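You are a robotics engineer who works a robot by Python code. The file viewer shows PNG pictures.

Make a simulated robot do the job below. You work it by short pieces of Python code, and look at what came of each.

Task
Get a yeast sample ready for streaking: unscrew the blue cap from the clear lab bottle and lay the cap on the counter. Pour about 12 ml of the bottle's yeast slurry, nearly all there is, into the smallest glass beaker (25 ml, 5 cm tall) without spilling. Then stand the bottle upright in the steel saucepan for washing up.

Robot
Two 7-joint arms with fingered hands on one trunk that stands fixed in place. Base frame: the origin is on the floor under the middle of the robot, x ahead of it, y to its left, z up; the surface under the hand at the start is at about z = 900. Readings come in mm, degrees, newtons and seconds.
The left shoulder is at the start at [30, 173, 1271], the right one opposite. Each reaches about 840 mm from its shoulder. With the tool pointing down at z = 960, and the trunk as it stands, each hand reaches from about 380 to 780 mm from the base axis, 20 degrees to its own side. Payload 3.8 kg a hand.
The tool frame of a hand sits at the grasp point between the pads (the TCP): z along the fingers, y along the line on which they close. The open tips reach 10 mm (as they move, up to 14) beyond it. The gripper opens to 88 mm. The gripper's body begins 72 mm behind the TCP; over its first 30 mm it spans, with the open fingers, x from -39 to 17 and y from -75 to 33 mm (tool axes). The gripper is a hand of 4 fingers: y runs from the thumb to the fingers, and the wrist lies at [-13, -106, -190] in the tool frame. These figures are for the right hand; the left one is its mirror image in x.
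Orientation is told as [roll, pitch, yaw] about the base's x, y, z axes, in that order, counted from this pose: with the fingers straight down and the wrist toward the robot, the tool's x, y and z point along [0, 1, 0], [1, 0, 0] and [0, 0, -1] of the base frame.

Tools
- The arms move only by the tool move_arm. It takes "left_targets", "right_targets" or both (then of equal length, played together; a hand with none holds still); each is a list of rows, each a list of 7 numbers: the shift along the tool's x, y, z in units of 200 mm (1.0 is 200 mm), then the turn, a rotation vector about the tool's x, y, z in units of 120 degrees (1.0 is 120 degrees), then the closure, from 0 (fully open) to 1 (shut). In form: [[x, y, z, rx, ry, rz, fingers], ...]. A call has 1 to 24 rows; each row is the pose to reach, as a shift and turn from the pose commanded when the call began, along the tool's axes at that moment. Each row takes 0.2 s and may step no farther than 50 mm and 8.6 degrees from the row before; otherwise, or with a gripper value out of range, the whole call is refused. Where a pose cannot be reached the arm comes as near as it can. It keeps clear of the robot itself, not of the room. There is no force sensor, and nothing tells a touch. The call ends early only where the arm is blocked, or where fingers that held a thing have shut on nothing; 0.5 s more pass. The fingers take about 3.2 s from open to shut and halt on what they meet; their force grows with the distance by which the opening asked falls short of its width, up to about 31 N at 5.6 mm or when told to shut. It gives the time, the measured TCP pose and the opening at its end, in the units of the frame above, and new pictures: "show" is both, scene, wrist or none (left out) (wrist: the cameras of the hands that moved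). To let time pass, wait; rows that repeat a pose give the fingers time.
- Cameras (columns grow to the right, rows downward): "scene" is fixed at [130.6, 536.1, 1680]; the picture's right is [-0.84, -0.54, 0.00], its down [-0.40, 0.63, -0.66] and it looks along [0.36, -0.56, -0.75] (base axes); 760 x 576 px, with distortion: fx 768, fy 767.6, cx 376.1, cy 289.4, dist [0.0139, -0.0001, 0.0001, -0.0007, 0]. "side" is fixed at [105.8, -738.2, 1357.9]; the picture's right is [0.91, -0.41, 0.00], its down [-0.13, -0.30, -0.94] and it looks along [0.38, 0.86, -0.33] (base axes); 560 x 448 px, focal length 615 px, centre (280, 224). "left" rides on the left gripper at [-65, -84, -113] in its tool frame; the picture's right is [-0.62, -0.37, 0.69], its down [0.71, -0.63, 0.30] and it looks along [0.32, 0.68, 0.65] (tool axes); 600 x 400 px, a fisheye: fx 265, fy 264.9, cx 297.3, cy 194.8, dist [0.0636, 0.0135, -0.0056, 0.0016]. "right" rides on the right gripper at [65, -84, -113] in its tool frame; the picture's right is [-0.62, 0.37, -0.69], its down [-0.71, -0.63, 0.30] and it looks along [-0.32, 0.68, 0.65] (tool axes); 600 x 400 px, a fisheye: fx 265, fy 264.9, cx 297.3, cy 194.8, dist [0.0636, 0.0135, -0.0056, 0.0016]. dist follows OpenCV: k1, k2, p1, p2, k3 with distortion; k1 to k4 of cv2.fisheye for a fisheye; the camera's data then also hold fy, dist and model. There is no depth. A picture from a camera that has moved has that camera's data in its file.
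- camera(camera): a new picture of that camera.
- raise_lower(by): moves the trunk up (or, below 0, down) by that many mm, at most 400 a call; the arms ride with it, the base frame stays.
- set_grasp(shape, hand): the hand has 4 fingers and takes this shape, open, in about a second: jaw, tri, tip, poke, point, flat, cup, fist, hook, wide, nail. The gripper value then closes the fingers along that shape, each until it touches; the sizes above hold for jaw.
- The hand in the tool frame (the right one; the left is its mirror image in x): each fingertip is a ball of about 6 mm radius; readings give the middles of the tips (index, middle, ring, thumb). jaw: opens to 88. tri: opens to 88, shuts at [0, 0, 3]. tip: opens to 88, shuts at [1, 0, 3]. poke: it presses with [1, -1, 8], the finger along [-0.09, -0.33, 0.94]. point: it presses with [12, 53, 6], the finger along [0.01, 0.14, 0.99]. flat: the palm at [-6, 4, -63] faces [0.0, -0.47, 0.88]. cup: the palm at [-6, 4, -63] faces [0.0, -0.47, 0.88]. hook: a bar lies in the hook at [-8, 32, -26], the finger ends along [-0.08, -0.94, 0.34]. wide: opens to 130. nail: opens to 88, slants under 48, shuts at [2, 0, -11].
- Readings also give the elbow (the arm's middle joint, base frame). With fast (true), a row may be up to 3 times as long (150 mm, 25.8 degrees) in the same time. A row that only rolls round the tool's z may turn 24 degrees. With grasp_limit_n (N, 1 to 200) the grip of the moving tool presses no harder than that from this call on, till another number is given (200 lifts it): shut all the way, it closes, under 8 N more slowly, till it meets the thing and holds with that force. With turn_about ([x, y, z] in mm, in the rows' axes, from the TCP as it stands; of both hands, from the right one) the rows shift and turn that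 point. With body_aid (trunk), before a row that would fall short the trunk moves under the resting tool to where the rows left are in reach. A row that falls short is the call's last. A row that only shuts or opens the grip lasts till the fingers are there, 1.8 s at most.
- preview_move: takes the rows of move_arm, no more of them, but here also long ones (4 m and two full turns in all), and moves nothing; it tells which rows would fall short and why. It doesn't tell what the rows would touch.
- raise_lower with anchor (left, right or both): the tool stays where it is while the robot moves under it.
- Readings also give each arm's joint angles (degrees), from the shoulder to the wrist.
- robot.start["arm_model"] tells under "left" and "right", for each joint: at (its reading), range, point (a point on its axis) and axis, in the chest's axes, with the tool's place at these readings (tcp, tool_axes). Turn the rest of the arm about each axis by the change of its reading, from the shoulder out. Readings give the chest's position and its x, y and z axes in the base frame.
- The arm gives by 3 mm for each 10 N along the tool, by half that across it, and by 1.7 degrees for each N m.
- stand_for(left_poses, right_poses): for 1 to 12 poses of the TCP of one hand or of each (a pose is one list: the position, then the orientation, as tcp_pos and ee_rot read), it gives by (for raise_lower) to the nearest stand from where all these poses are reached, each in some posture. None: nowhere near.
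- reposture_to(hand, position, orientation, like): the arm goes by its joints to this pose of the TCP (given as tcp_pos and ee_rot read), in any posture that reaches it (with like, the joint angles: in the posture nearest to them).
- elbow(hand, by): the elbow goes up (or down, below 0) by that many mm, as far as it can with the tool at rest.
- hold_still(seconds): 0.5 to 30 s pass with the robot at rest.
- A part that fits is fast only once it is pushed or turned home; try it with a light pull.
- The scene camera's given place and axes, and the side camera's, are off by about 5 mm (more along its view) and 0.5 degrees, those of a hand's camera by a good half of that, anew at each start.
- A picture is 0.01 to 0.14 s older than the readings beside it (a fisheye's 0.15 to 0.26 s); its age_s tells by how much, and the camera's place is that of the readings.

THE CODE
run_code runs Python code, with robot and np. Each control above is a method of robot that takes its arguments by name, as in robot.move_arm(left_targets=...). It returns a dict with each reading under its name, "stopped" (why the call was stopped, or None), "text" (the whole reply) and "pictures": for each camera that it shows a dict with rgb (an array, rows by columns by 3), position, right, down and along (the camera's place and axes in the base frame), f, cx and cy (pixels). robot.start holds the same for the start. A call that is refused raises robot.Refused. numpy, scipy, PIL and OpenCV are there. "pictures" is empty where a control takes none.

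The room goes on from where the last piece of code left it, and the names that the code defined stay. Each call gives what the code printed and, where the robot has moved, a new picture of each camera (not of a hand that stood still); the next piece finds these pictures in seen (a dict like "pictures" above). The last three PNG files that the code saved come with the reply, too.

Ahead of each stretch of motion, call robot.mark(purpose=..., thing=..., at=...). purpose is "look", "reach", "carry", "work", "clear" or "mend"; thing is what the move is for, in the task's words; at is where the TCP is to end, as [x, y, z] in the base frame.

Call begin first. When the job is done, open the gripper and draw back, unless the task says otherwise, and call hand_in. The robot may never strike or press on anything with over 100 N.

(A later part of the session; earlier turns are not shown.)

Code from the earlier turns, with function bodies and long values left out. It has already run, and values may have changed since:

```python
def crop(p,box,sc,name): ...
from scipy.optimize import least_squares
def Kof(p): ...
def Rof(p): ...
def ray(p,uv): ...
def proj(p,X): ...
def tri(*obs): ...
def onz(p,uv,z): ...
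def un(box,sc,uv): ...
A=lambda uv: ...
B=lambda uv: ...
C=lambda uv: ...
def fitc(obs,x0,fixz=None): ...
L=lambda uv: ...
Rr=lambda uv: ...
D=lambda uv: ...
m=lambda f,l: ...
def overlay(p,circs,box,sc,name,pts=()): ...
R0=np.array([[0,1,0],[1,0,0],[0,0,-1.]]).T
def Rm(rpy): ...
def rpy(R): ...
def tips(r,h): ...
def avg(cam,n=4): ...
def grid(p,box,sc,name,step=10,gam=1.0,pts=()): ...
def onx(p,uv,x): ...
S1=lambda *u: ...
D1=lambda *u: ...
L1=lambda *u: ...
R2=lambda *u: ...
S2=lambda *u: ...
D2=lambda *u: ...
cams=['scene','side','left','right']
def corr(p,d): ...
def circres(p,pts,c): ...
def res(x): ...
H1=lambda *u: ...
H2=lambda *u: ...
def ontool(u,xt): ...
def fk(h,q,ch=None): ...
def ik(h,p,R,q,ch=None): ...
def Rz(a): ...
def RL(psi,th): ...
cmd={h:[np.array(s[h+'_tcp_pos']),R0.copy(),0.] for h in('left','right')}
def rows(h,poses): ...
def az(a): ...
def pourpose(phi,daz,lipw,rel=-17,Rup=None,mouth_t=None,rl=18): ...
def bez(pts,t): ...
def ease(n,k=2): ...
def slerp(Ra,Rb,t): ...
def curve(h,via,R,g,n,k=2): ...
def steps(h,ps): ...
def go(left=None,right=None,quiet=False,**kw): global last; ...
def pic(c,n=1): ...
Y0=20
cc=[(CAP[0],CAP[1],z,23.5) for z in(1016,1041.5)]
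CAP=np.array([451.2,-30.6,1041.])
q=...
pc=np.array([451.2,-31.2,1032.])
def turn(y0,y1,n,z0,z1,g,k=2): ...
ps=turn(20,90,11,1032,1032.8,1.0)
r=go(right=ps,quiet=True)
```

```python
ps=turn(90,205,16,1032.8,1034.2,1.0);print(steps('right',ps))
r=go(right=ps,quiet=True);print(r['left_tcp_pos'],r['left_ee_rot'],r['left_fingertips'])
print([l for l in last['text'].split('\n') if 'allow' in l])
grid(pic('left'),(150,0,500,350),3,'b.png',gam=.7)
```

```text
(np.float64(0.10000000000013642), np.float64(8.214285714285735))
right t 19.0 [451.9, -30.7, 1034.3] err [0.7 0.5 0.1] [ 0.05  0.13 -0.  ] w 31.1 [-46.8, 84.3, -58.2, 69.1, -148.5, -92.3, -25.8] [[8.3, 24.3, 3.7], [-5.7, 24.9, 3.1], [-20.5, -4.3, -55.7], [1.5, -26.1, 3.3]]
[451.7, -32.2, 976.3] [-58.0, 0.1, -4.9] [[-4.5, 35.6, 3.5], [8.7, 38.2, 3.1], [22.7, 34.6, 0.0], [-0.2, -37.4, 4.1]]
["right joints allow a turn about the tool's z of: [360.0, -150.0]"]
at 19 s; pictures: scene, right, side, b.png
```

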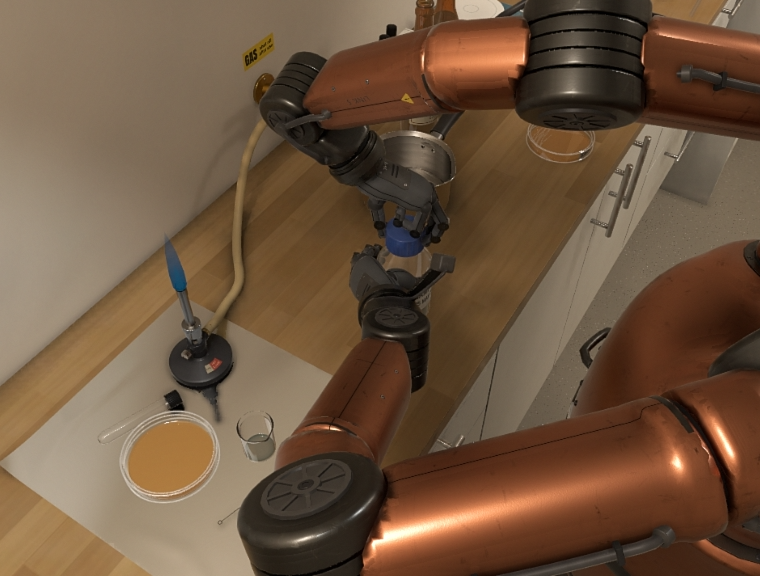

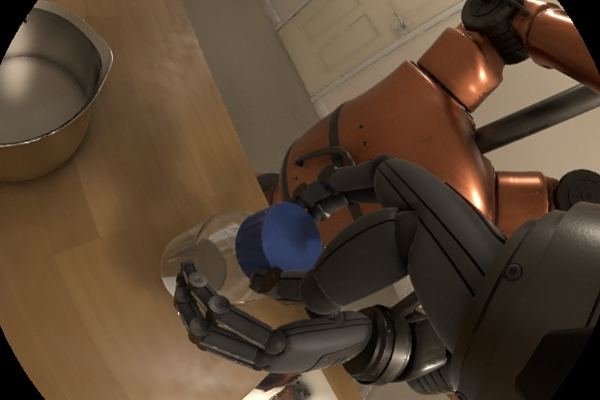

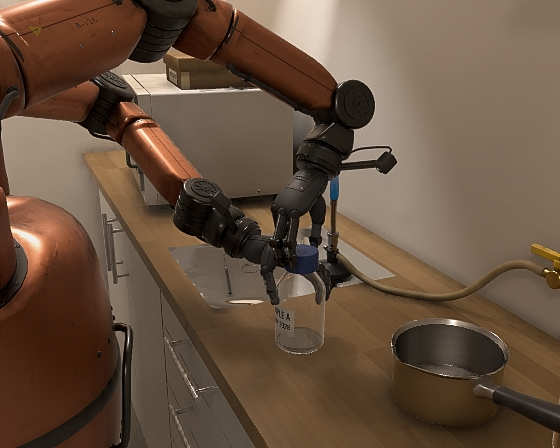

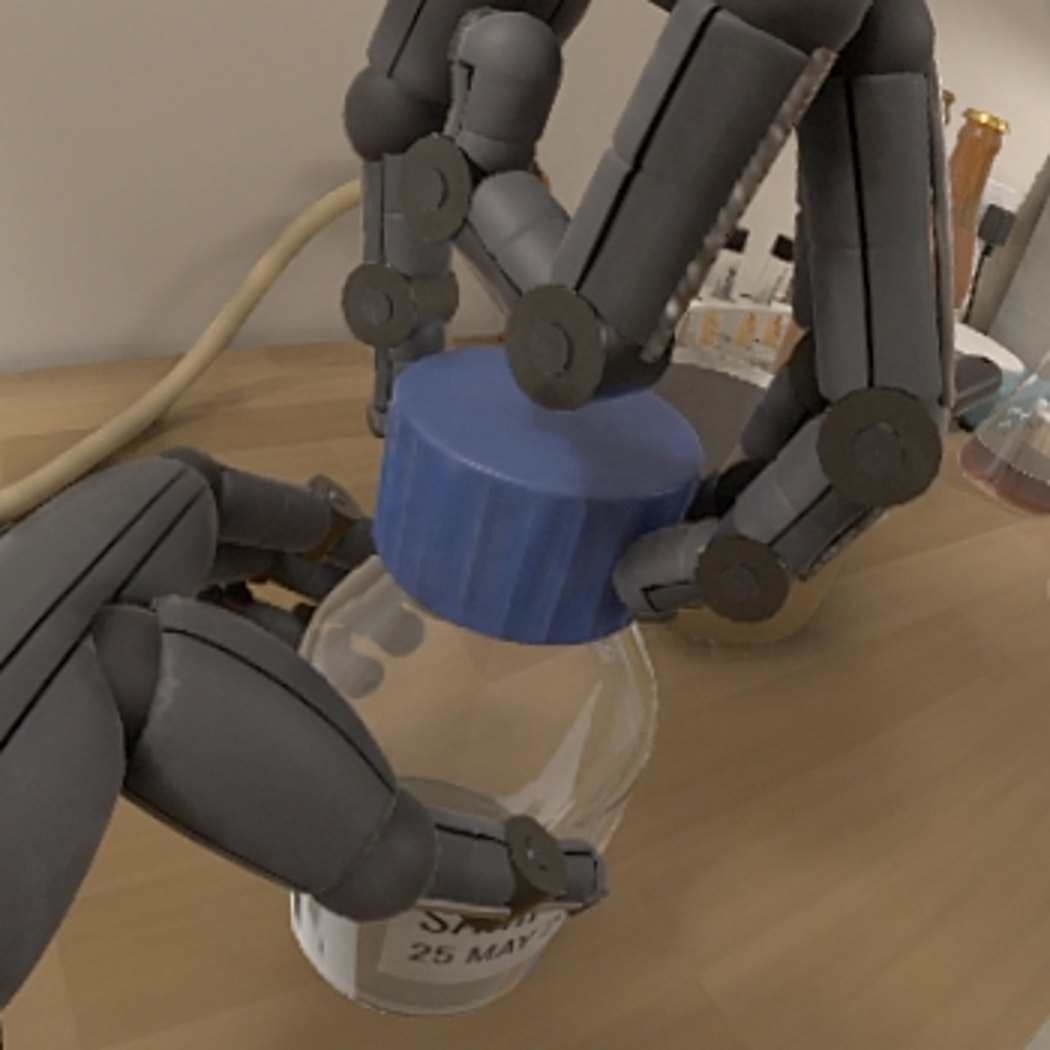

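```python
G=0.33
ps=[(cmd['right'][0],cmd['right'][1],G)]+turn(205,26,11,1034.2,1034.2,G,k=1)
ps+=[(ps[-1][0],ps[-1][1],1.0)]
r=go(right=ps,quiet=True)
grid(pic('left'),(150,0,500,350),3,'a.png',gam=.7)
ps=turn(26,205,23,1034.2,1036.6,1.0);print(steps('right',ps))
r=go(right=ps,quiet=True);print(r['left_tcp_pos'],r['left_ee_rot'],r['left_fingertips'])
grid(pic('left'),(150,0,500,350),3,'b.png',gam=.7)
```

```text
right t 24.1 [450.7, -32.2, 1034.1] err [-0.5 -1.  -0.1] [-0.04  0.31 -0.  ] w 34.5 [-60.2, 68.0, -59.9, 126.0, -50.2, -42.1, 60.0] [[7.0, 25.4, 2.7], [-6.7, 24.7, 3.6], [-20.7, -5.7, -50.2], [-0.2, -27.7, 3.1]]
(np.float64(0.1142857142858702), np.float64(8.523809523809549))
right t 29.1 [451.0, -30.4, 1035.6] err [-0.2  0.8 -1. ] [-0.08  0.4  -0.2 ] w 32.4 [-46.3, 83.7, -57.4, 68.9, -149.4, -92.3, -25.1] [[8.1, 25.7, 2.8], [-9.1, 25.4, 3.4], [-20.9, -3.3, -55.4], [0.4, -25.6, 2.5]]
[450.5, -31.5, 976.4] [-57.9, 0.1, -4.8] [[-4.5, 35.6, 3.5], [8.4, 37.7, 2.7], [22.7, 34.6, 0.0], [-0.3, -38.3, 2.8]]
at 29 s; pictures: scene, side, a.png, b.png
```

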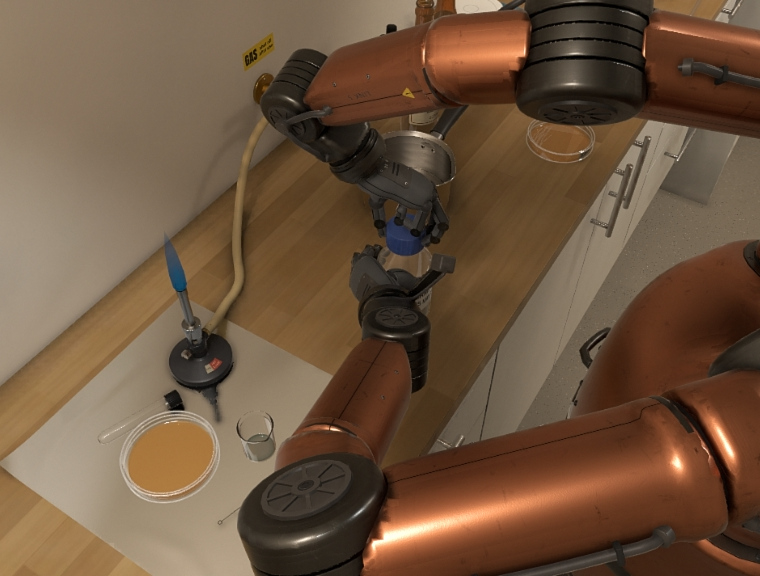

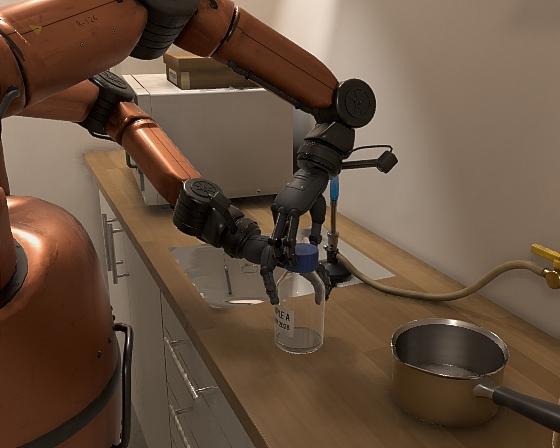

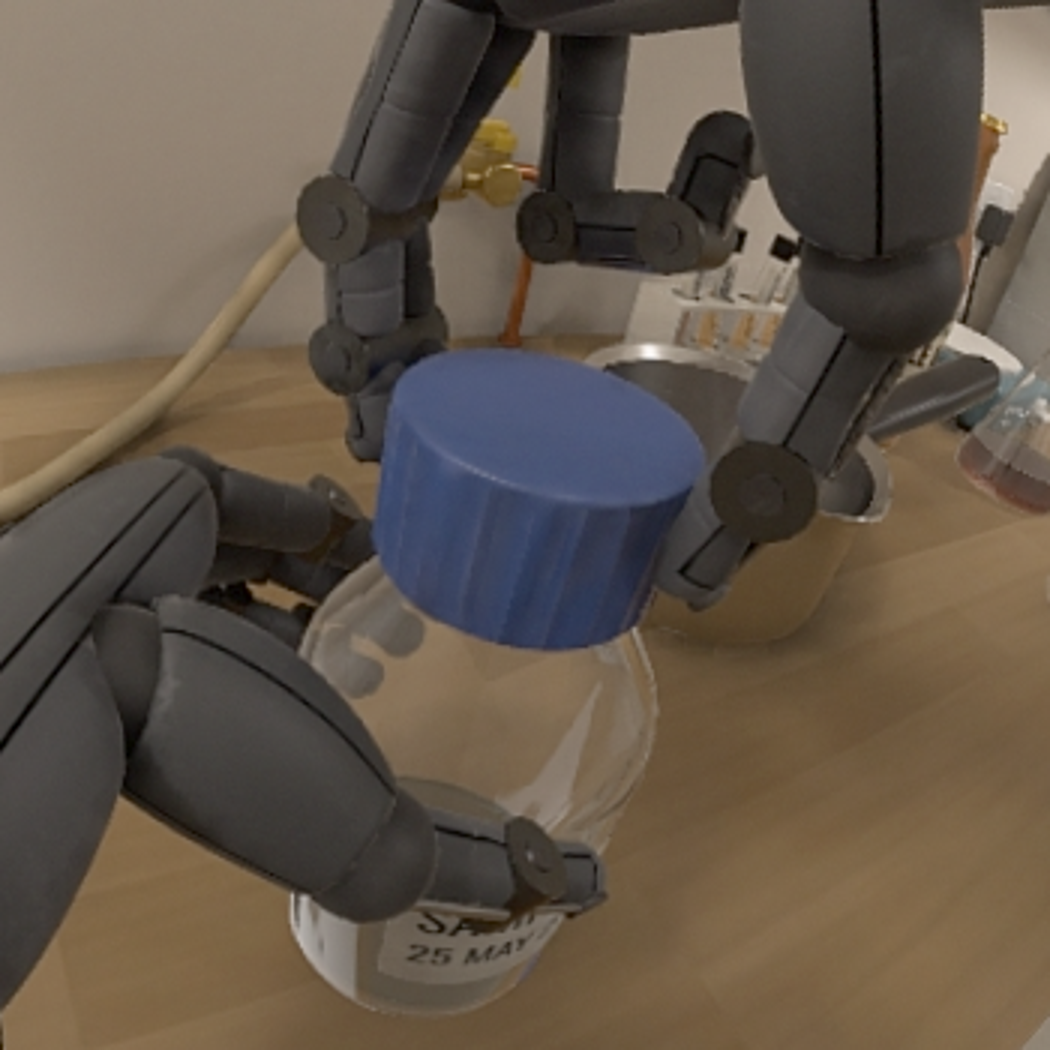

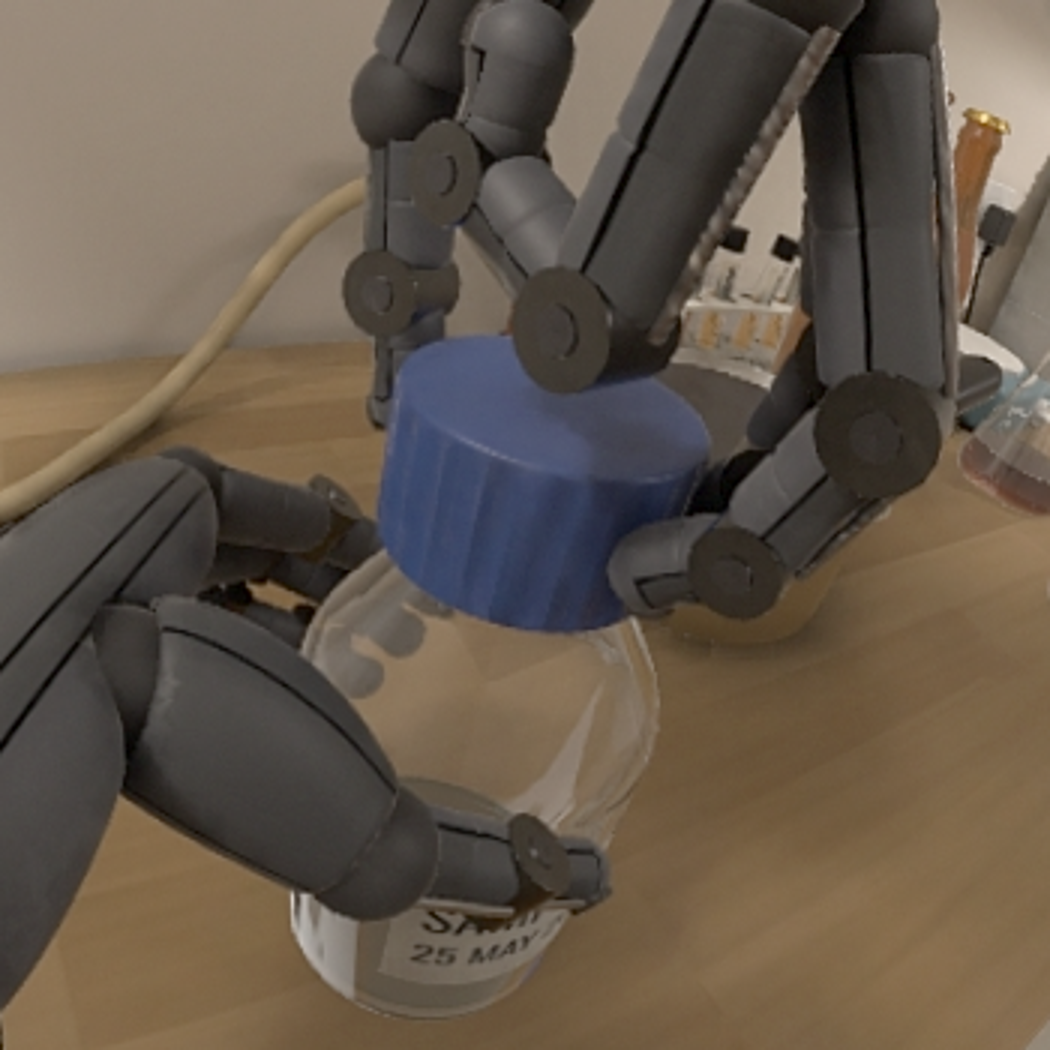

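```python
def capmask(p):
    a=p['rgb'].astype(int);mk=(a[...,2]>a[...,0]*1.35+5)&(a[...,2]>a[...,1]*1.25);mk[:,:250]=0;mk[:,420:]=0
    return [int(np.nonzero(mk[:,c])[0].max()) if mk[:,c].any() else None for c in(290,305,320,335)]
print(capmask(pic('left')))
r=go(right=curve('right',[cmd['right'][0]+[0,0,4.5]],None,1.0,2,k=0),quiet=True);print(r['left_tcp_pos'],r['left_ee_rot'],r['left_fingertips'])
p=pic('left');print(capmask(p));grid(p,(150,0,500,350),3,'b.png',gam=.7)
```

```text
[195, 203, 207, 208]
right t 29.9 [450.3, -30.6, 1038.8] err [-0.9  0.6 -2.3] [-0.08  0.4  -0.2 ] w 32.0 [-46.5, 83.5, -57.4, 69.1, -149.5, -92.4, -25.1] [[8.1, 25.7, 2.8], [-8.9, 23.5, 3.1], [-20.9, -3.3, -55.4], [0.0, -25.5, 2.5]]
[450.0, -30.5, 977.2] [-57.9, 0.0, -4.9] [[-4.5, 35.6, 3.5], [8.4, 37.7, 2.7], [22.7, 34.6, 0.0], [-0.3, -38.3, 2.8]]
[193, 202, 206, 207]
at 30 s; pictures: scene, side, b.png
```

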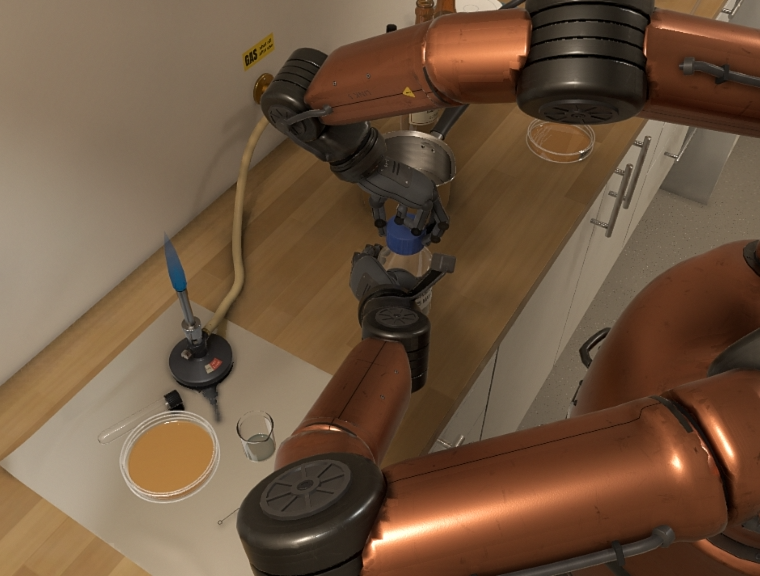

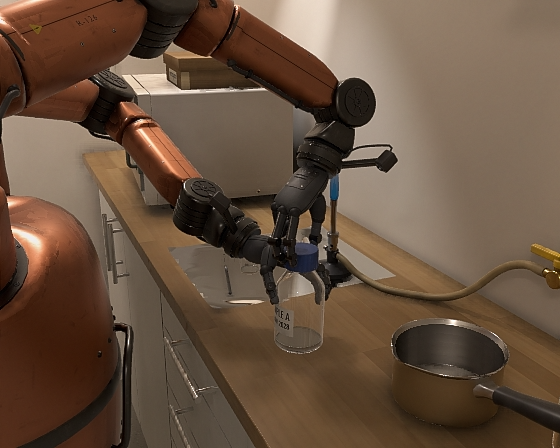

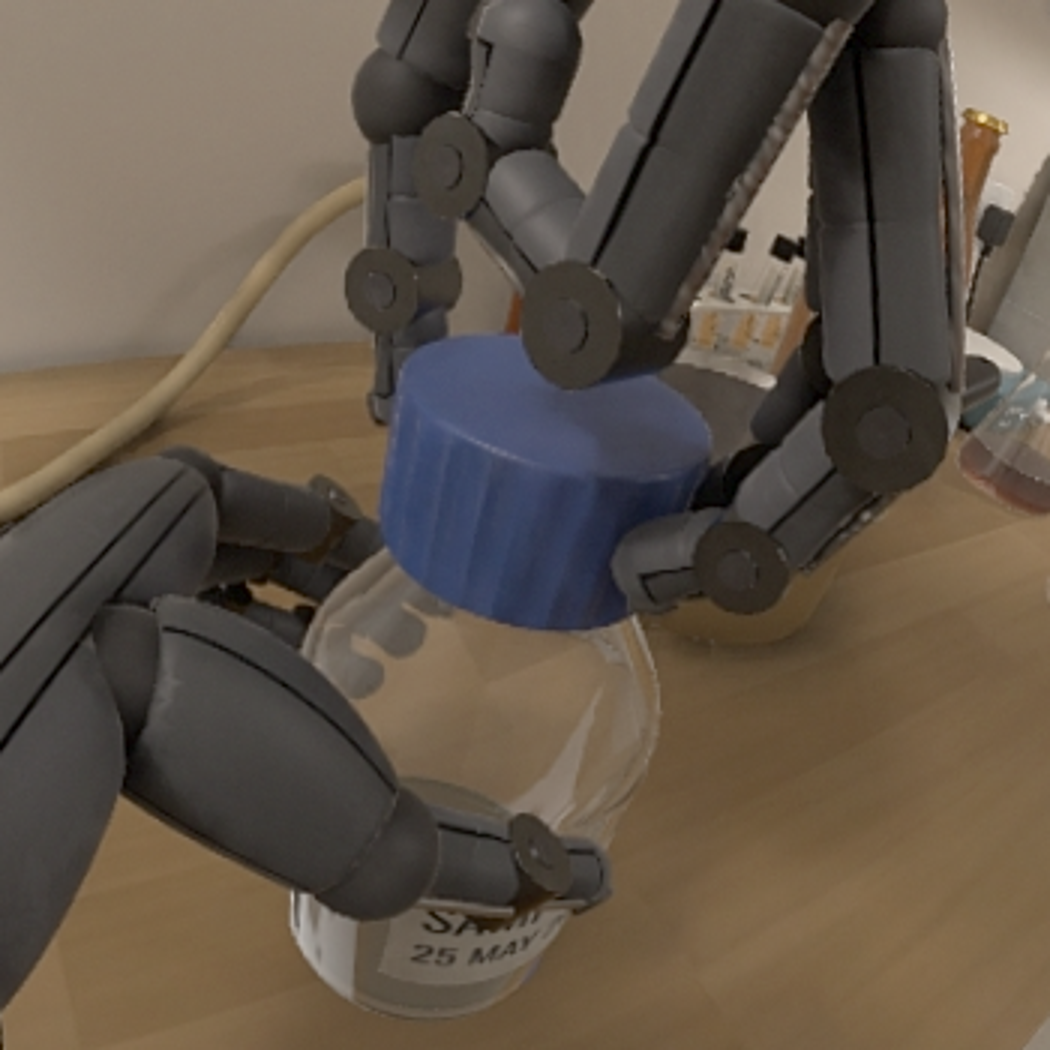

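```python
def stroke(zg,z1):
    p1=np.array([pc[0],pc[1],zg]);Rn=cmd['right'][1]
    ps=[(p1,Rn,1.0),(p1,Rn,G)]+turn(205,26,11,zg,zg,G,k=1)
    ps+=[(ps[-1][0],ps[-1][1],1.0)]
    r=go(right=ps,quiet=True);print(capmask(pic('left')))
    r=go(right=turn(26,205,23,zg,z1,1.0),quiet=True);print(r['left_tcp_pos'],r['left_ee_rot'],r['left_fingertips'])
    p=pic('left');print(capmask(p));grid(p,(150,0,500,350),3,'b.png',gam=.7)
stroke(1036.5,1042.5)
```

```text
right t 35.3 [452.1, -32.6, 1036.5] err [ 0.9 -1.4  0. ] [-0.13  0.05  0.1 ] w 32.3 [-60.4, 67.7, -60.1, 126.1, -50.5, -42.0, 59.9] [[8.1, 25.7, 2.8], [-8.8, 24.9, 2.8], [-21.6, -6.1, -50.8], [0.1, -27.2, 2.1]]
[198, 206, 210, 212]
right t 40.4 [451.5, -30.5, 1043.9] err [0.3 0.7 1.4] [-0.09 -0.04  0.4 ] w 31.8 [-46.9, 83.0, -57.6, 69.4, -149.8, -92.4, -25.4] [[6.3, 25.0, 2.8], [-8.0, 22.5, 3.1], [-21.0, -3.2, -55.0], [-1.0, -27.5, 1.8]]
[450.6, -30.4, 976.2] [-57.8, 0.0, -4.9] [[-5.1, 35.7, 4.0], [8.4, 37.7, 2.7], [22.7, 34.6, 0.0], [-1.3, -38.8, 3.1]]
[180, 189, 194, 197]
at 40 s; pictures: scene, right, side, b.png
```

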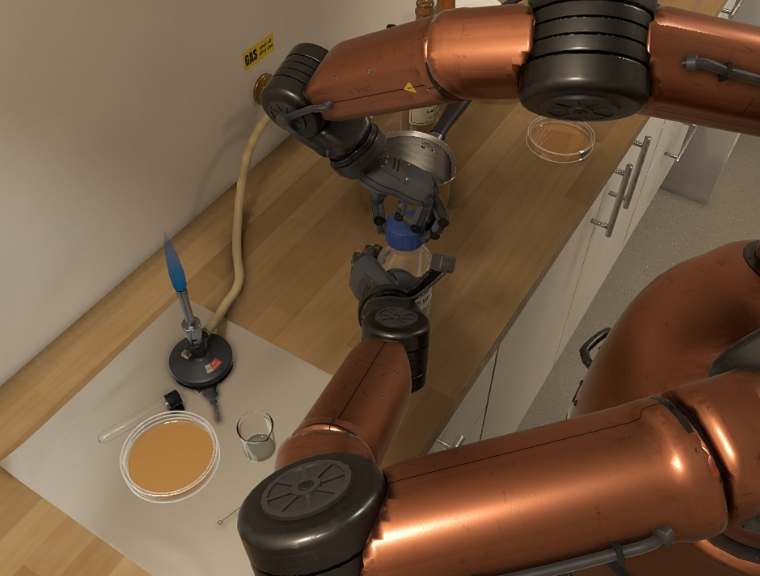

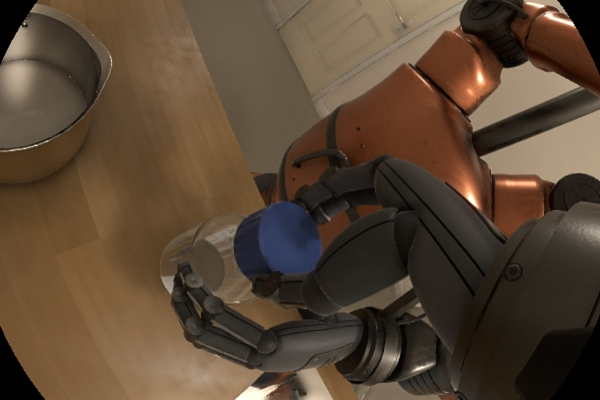

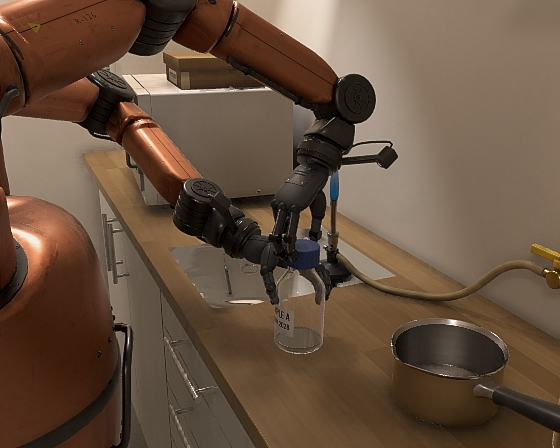

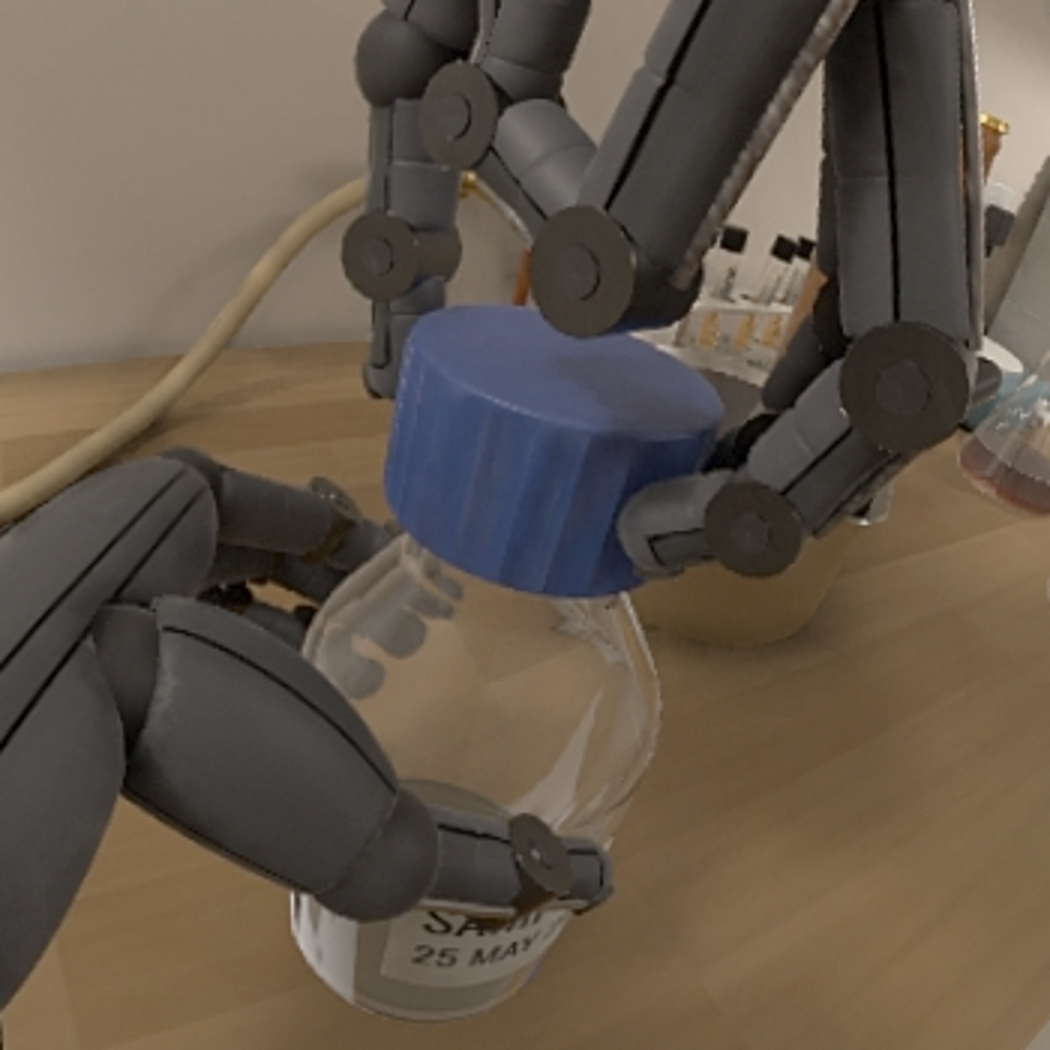

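```python
dst=np.array([410,-200,917.])
robot.mark(purpose='carry',thing='blue cap',at=dst.tolist())
p0=cmd['right'][0];Ra=cmd['right'][1]
ps=[(p0+[0,0,d],Ra,1.0) for d in(5,14,25)]
v=np.r_[.6,.8,np.ones(13),.9,.75,.6];ts=np.cumsum(v)/v.sum()
ps+=[(bez([p0+[0,0,25],p0+[0,-10,75],dst+[0,0,170],dst+[0,0,18]],t),Rz(205-125*t)@R0,1.0) for t in ts]
Rb=ps[-1][1];ps+=[(dst+[0,0,d],Rb,1.0) for d in(8,3,0)]
print(len(ps),steps('right',ps));print(np.array([p for p,_,_ in ps]).round().tolist())
t_=robot.preview_move(right_targets=rows('right',ps))['text'];print(t_)
if t_.startswith('every'):
    r=go(right=ps,quiet=True)
    cc=[(410,-200,z,23.5) for z in(899.5,925)]
    overlay(pic('side'),cc,(260,330,400,448),6,'a.png');overlay(pic('right'),cc,(180,130,400,350),4,'c.png')
    grid(pic('left',3),(220,100,420,350),4,'b.png',gam=.8)
```

```text
24 (np.float64(21.942182638754108), np.float64(7.50750750750754))
[[451.0, -31.0, 1048.0], [451.0, -31.0, 1056.0], [451.0, -31.0, 1068.0], [451.0, -33.0, 1073.0], [450.0, -37.0, 1078.0], [449.0, -44.0, 1084.0], [447.0, -53.0, 1088.0], [444.0, -65.0, 1090.0], [441.0, -77.0, 1089.0], [438.0, -91.0, 1087.0], [434.0, -106.0, 1083.0], [430.0, -120.0, 1076.0], [427.0, -135.0, 1068.0], [423.0, -149.0, 1057.0], [420.0, -162.0, 1044.0], [417.0, -174.0, 1028.0], [414.0, -184.0, 1010.0], [412.0, -192.0, 990.0], [411.0, -197.0, 970.0], [410.0, -199.0, 951.0], [410.0, -200.0, 935.0], [410.0, -200.0, 925.0], [410.0, -200.0, 920.0], [410.0, -200.0, 917.0]]
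every row is in reach
right fingertips at the last pose, as now bent (base frame): [[408.0, -175.0, 915.0], [422.0, -179.0, 915.0], [430.0, -208.0, 973.0], [407.0, -227.0, 916.0]]
right t 45.6 [411.0, -200.2, 918.2] err [ 1.  -0.2  1.2] [0.12 0.08 0.1 ] w 33.2 [-17.0, 77.4, -58.8, 105.9, -86.9, -73.0, 11.4] [[7.3, 23.7, 3.2], [-8.0, 22.5, 3.1], [-21.0, -3.2, -55.0], [-0.2, -27.9, 3.2]]
at 46 s; pictures: scene, right, side, a.png, c.png, b.png
```

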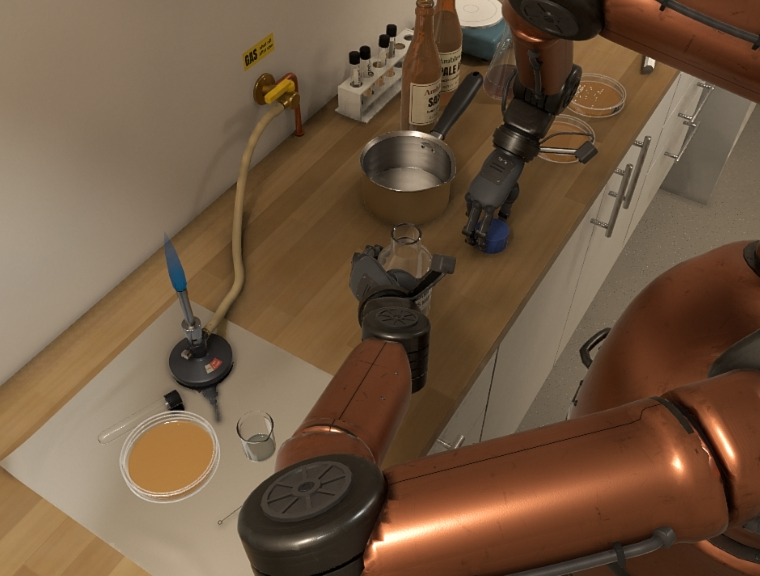

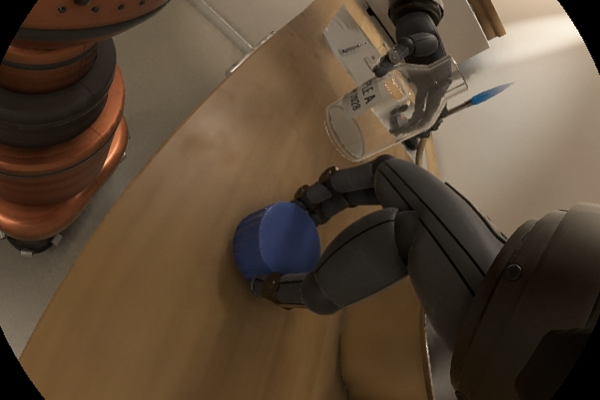

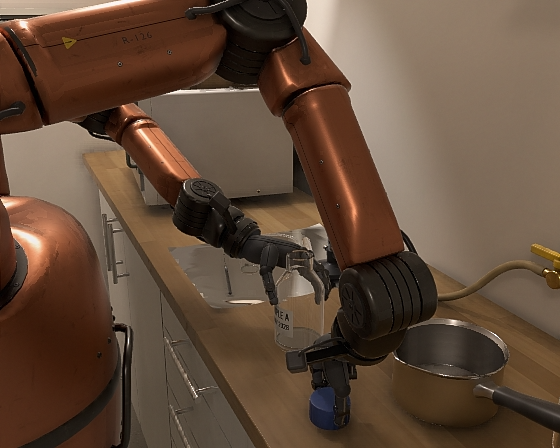

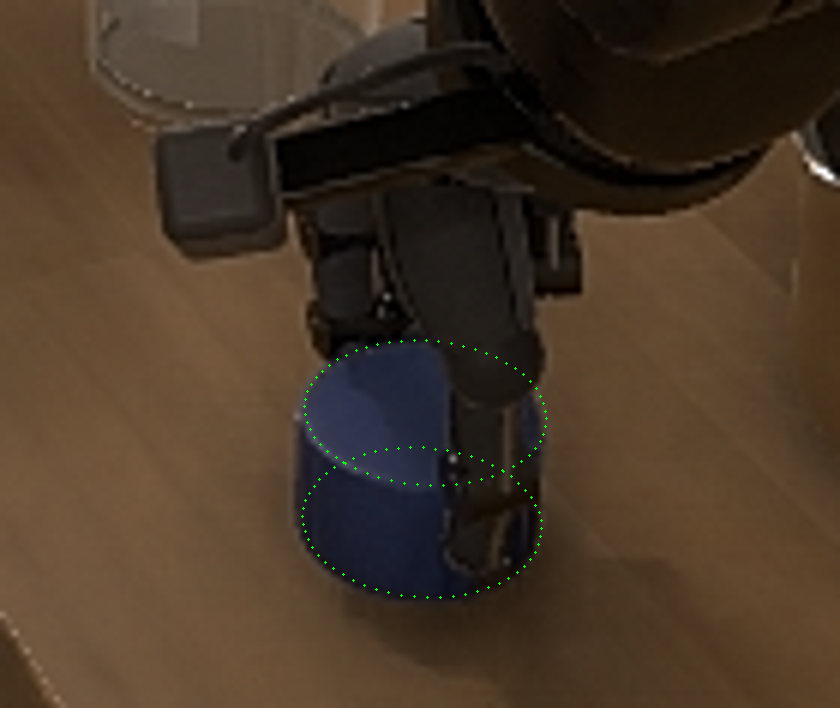

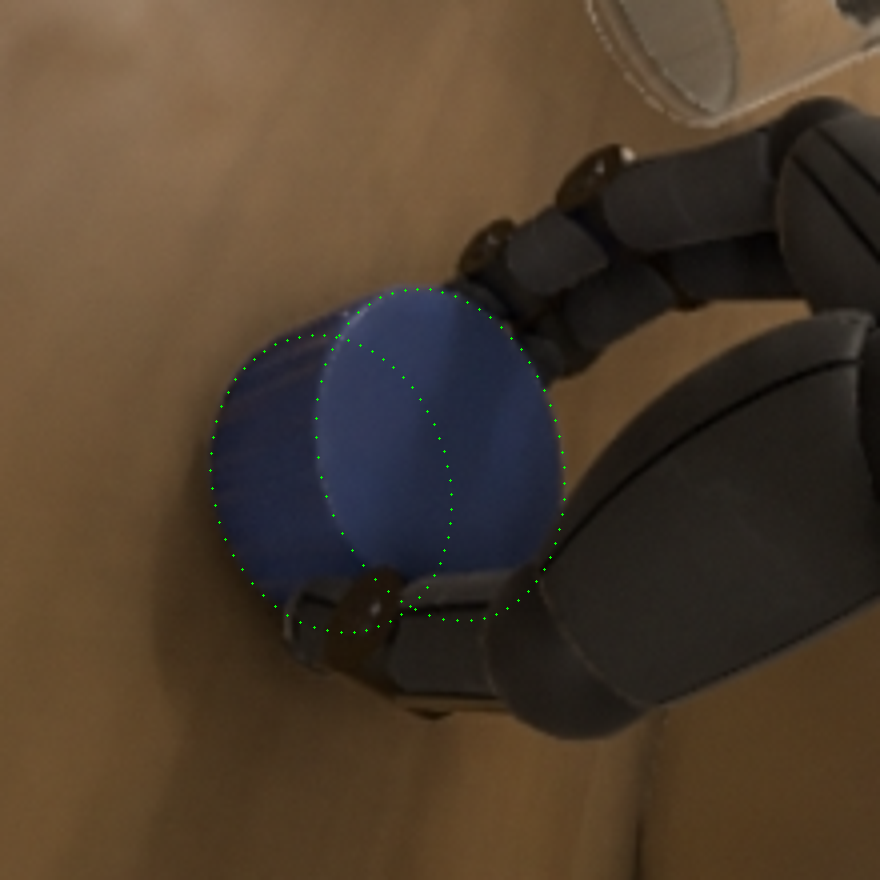

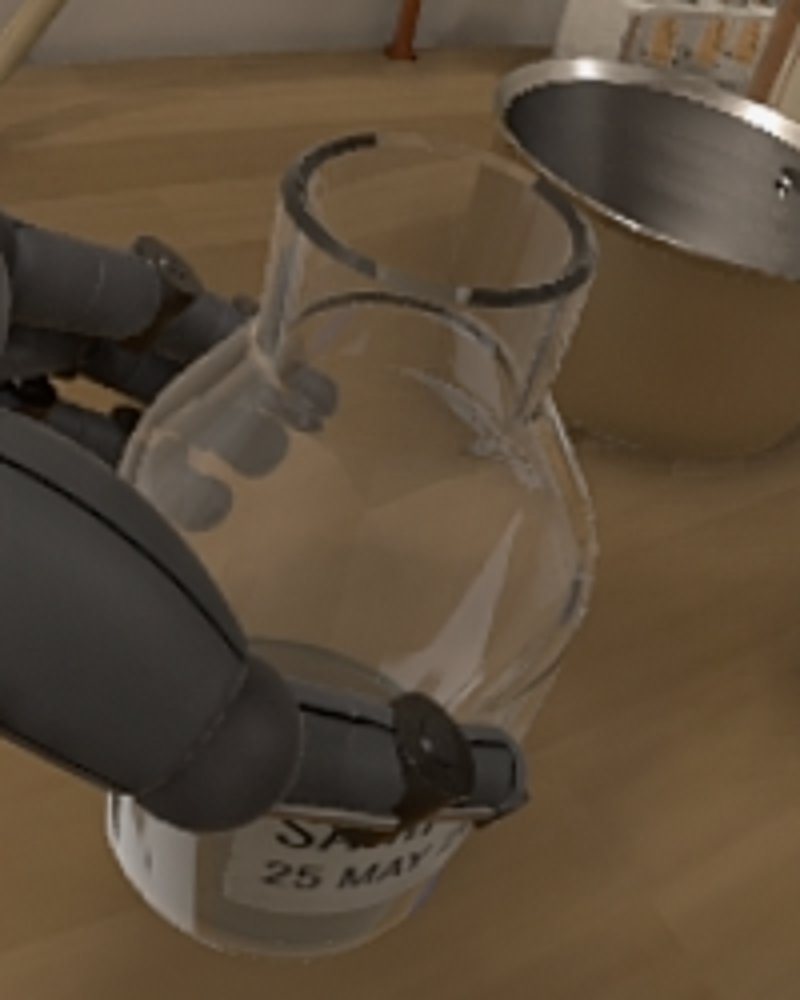

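```python
M={c:pic(c,3) for c in cams};rM=last
park=np.array([440,-350,1210.])
robot.mark(purpose='clear',thing='blue cap',at=park.tolist())
p0,Ra,_=cmd['right']
ps=[(p0,Ra,0.25)]+curve('right',[p0+[0,0,130],(425,-260,1170),park],Rz(55)@R0,0.25,12);print(steps('right',ps))
r=go(right=ps,quiet=True)
grid(M['right'],(310,30,490,180),6,'a.png',gam=.8)
grid(M['side'],(260,235,340,365),8,'b.png',gam=.8)
grid(M['scene'],(370,210,445,285),10,'c.png',gam=.8)
```

```text
(np.float64(38.21256820733197), np.float64(2.5000000000000018))
right t 49.3 [440.9, -351.0, 1210.8] err [ 0.9 -1.   0.8] [ 0.06  0.08 -0.  ] w 66.7 [-23.2, 47.9, -88.7, 95.8, -109.1, -89.0, 50.0] [[6.9, 39.3, 4.6], [-7.8, 38.8, 3.5], [-21.5, -6.4, -46.4], [0.2, -38.8, 3.0]]
at 49 s; pictures: scene, right, side, a.png, b.png, c.png
```

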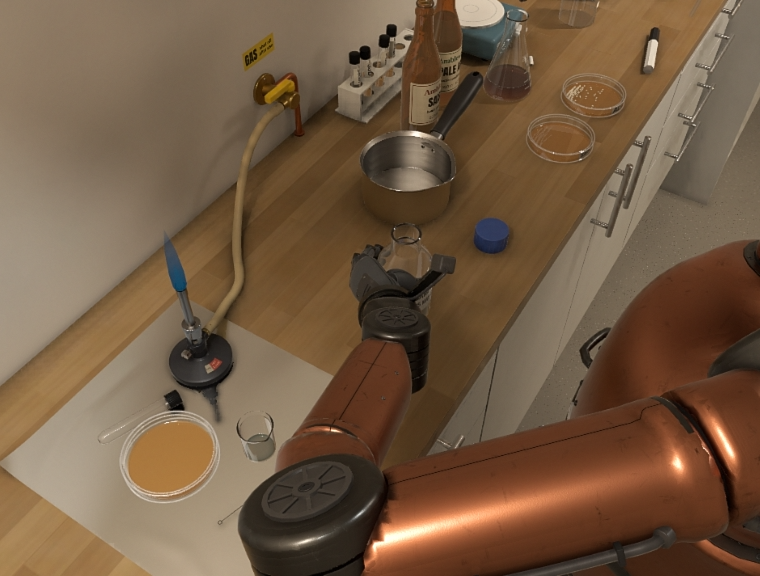

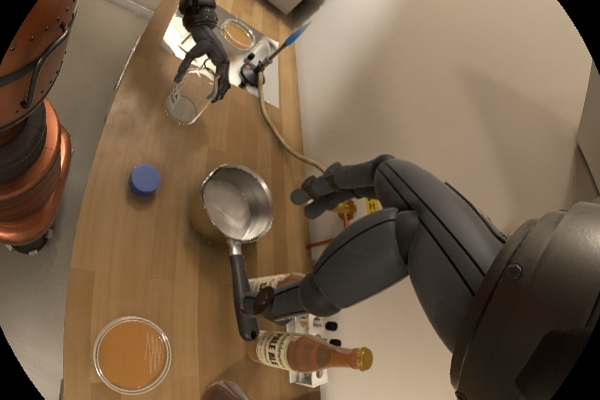

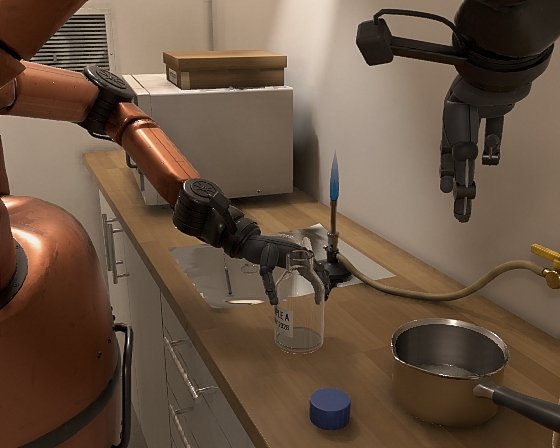

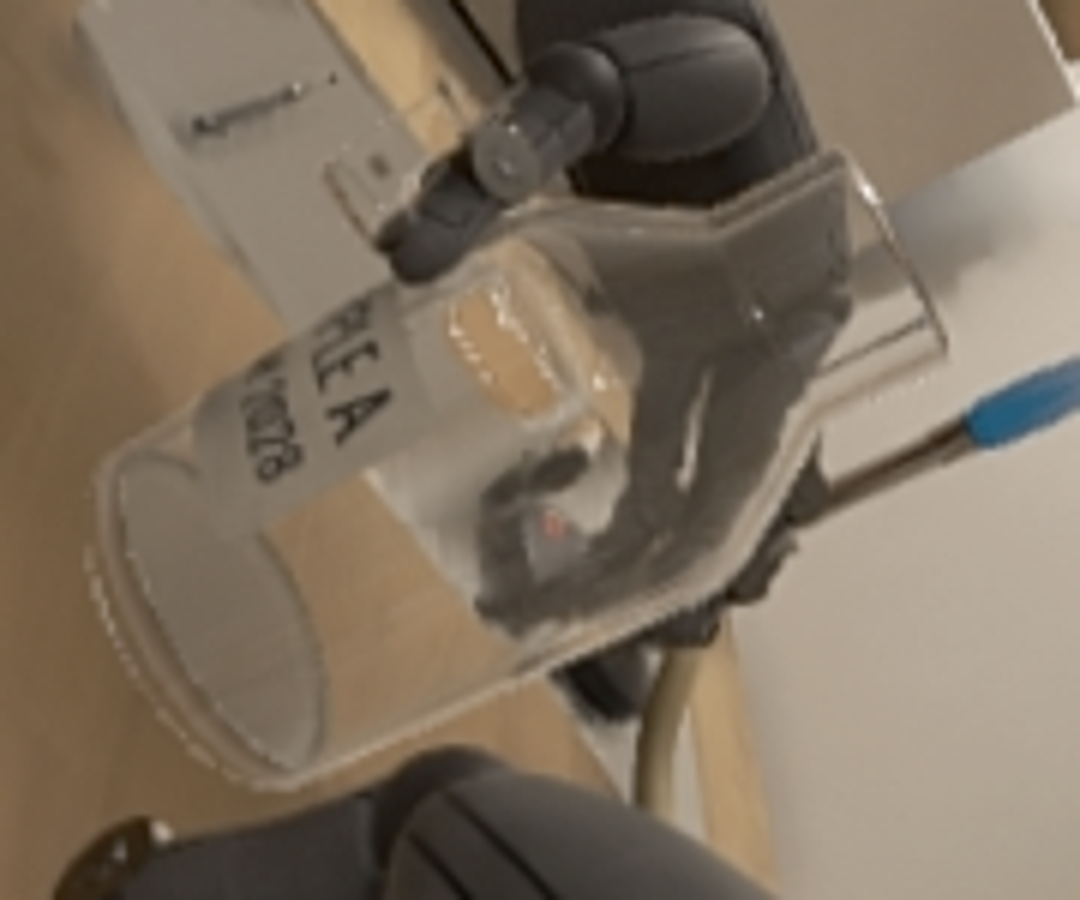

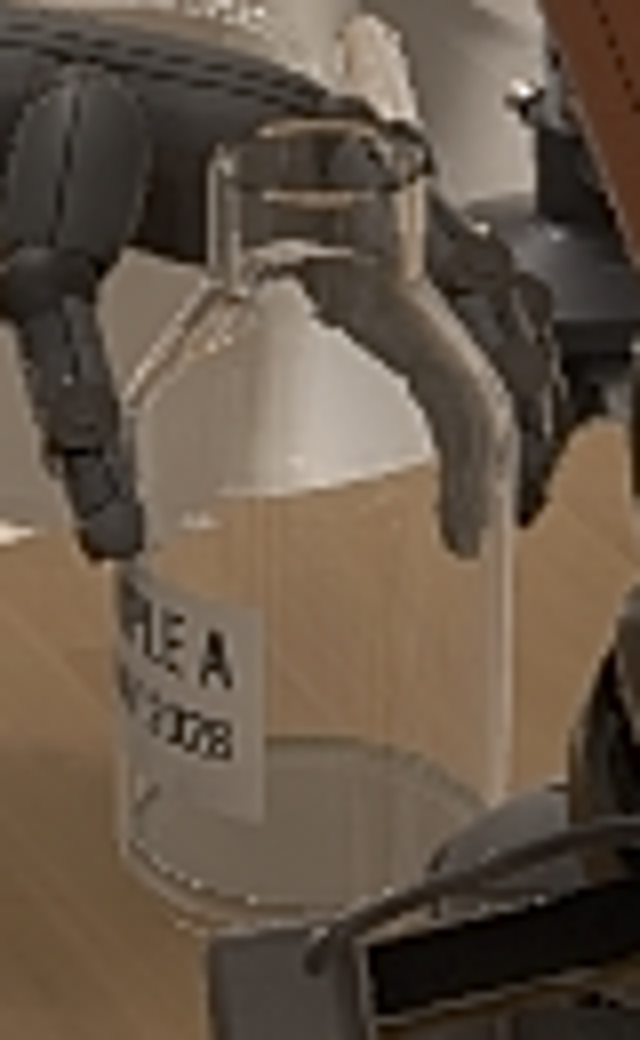

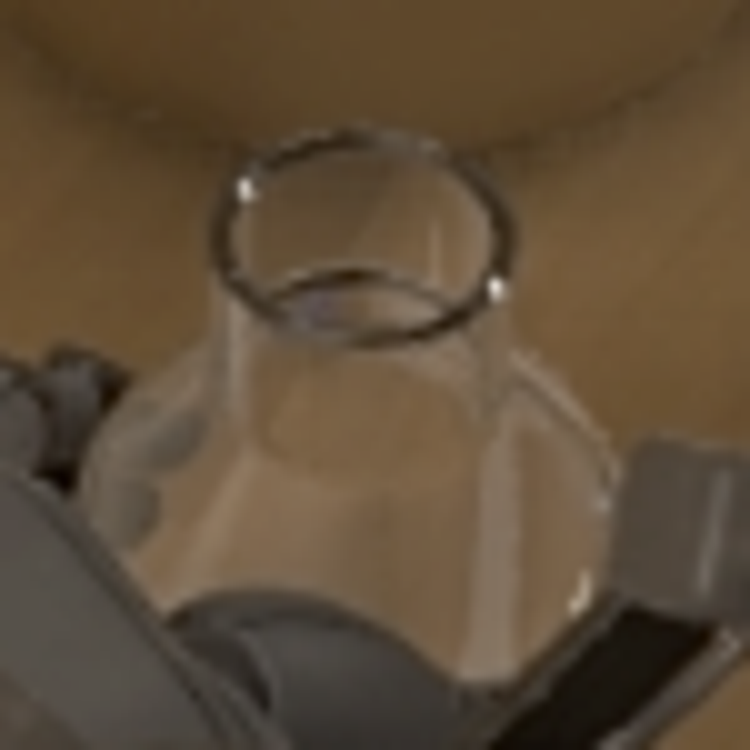

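```python
def fit2(obs,c0,w=None):
    f=least_squares(lambda d:np.concatenate([circres(p,us,c0+d) for p,us in obs]),np.zeros(4));return c0+f.x,np.abs(f.fun).max()
U=lambda box,sc,l:[un(box,sc,u) for u in l]
mo,e=fit2([(M['left'],U((220,100),4,[(280,185),(310,146),(372,132),(540,177),(597,248),(560,298),(470,305),(375,278),(305,233)])),
 (M['scene'],U((370,210),10,[(211,235),(365,128),(520,235),(365,350),(260,157),(260,322),(470,320)])),
 (M['side'],U((260,235),8,[(210,160),(320,118),(428,160),(320,200)]))],np.array([451,-31,1037,18.5]));print(mo,e)
TL=np.array(rM['left_tcp_pos']);RLm=Rm(rM['left_ee_rot']);print(TL,rM['left_ee_rot'])
mouth_t=RLm.T@(mo[:3]-TL);print(mouth_t)
prof=[(mo[0]-.5,mo[1],z,r) for z,r in[(902,34),(906.5,31.5),(989,34.5),(1014,18.5),(mo[2],mo[3])]]
overlay(M['right'],prof,(310,30,490,180),6,'a.png');overlay(M['left'],prof,(220,100,420,350),4,'b.png')
```

```text
[ 450.43  -29.79 1036.29   18.37] 0.8295177826935665
[451.  -30.6 976.5] [-58.0, -0.2, -4.7]
[-50.3   -0.42 -32.33]
at 49 s; pictures: a.png, b.png
```

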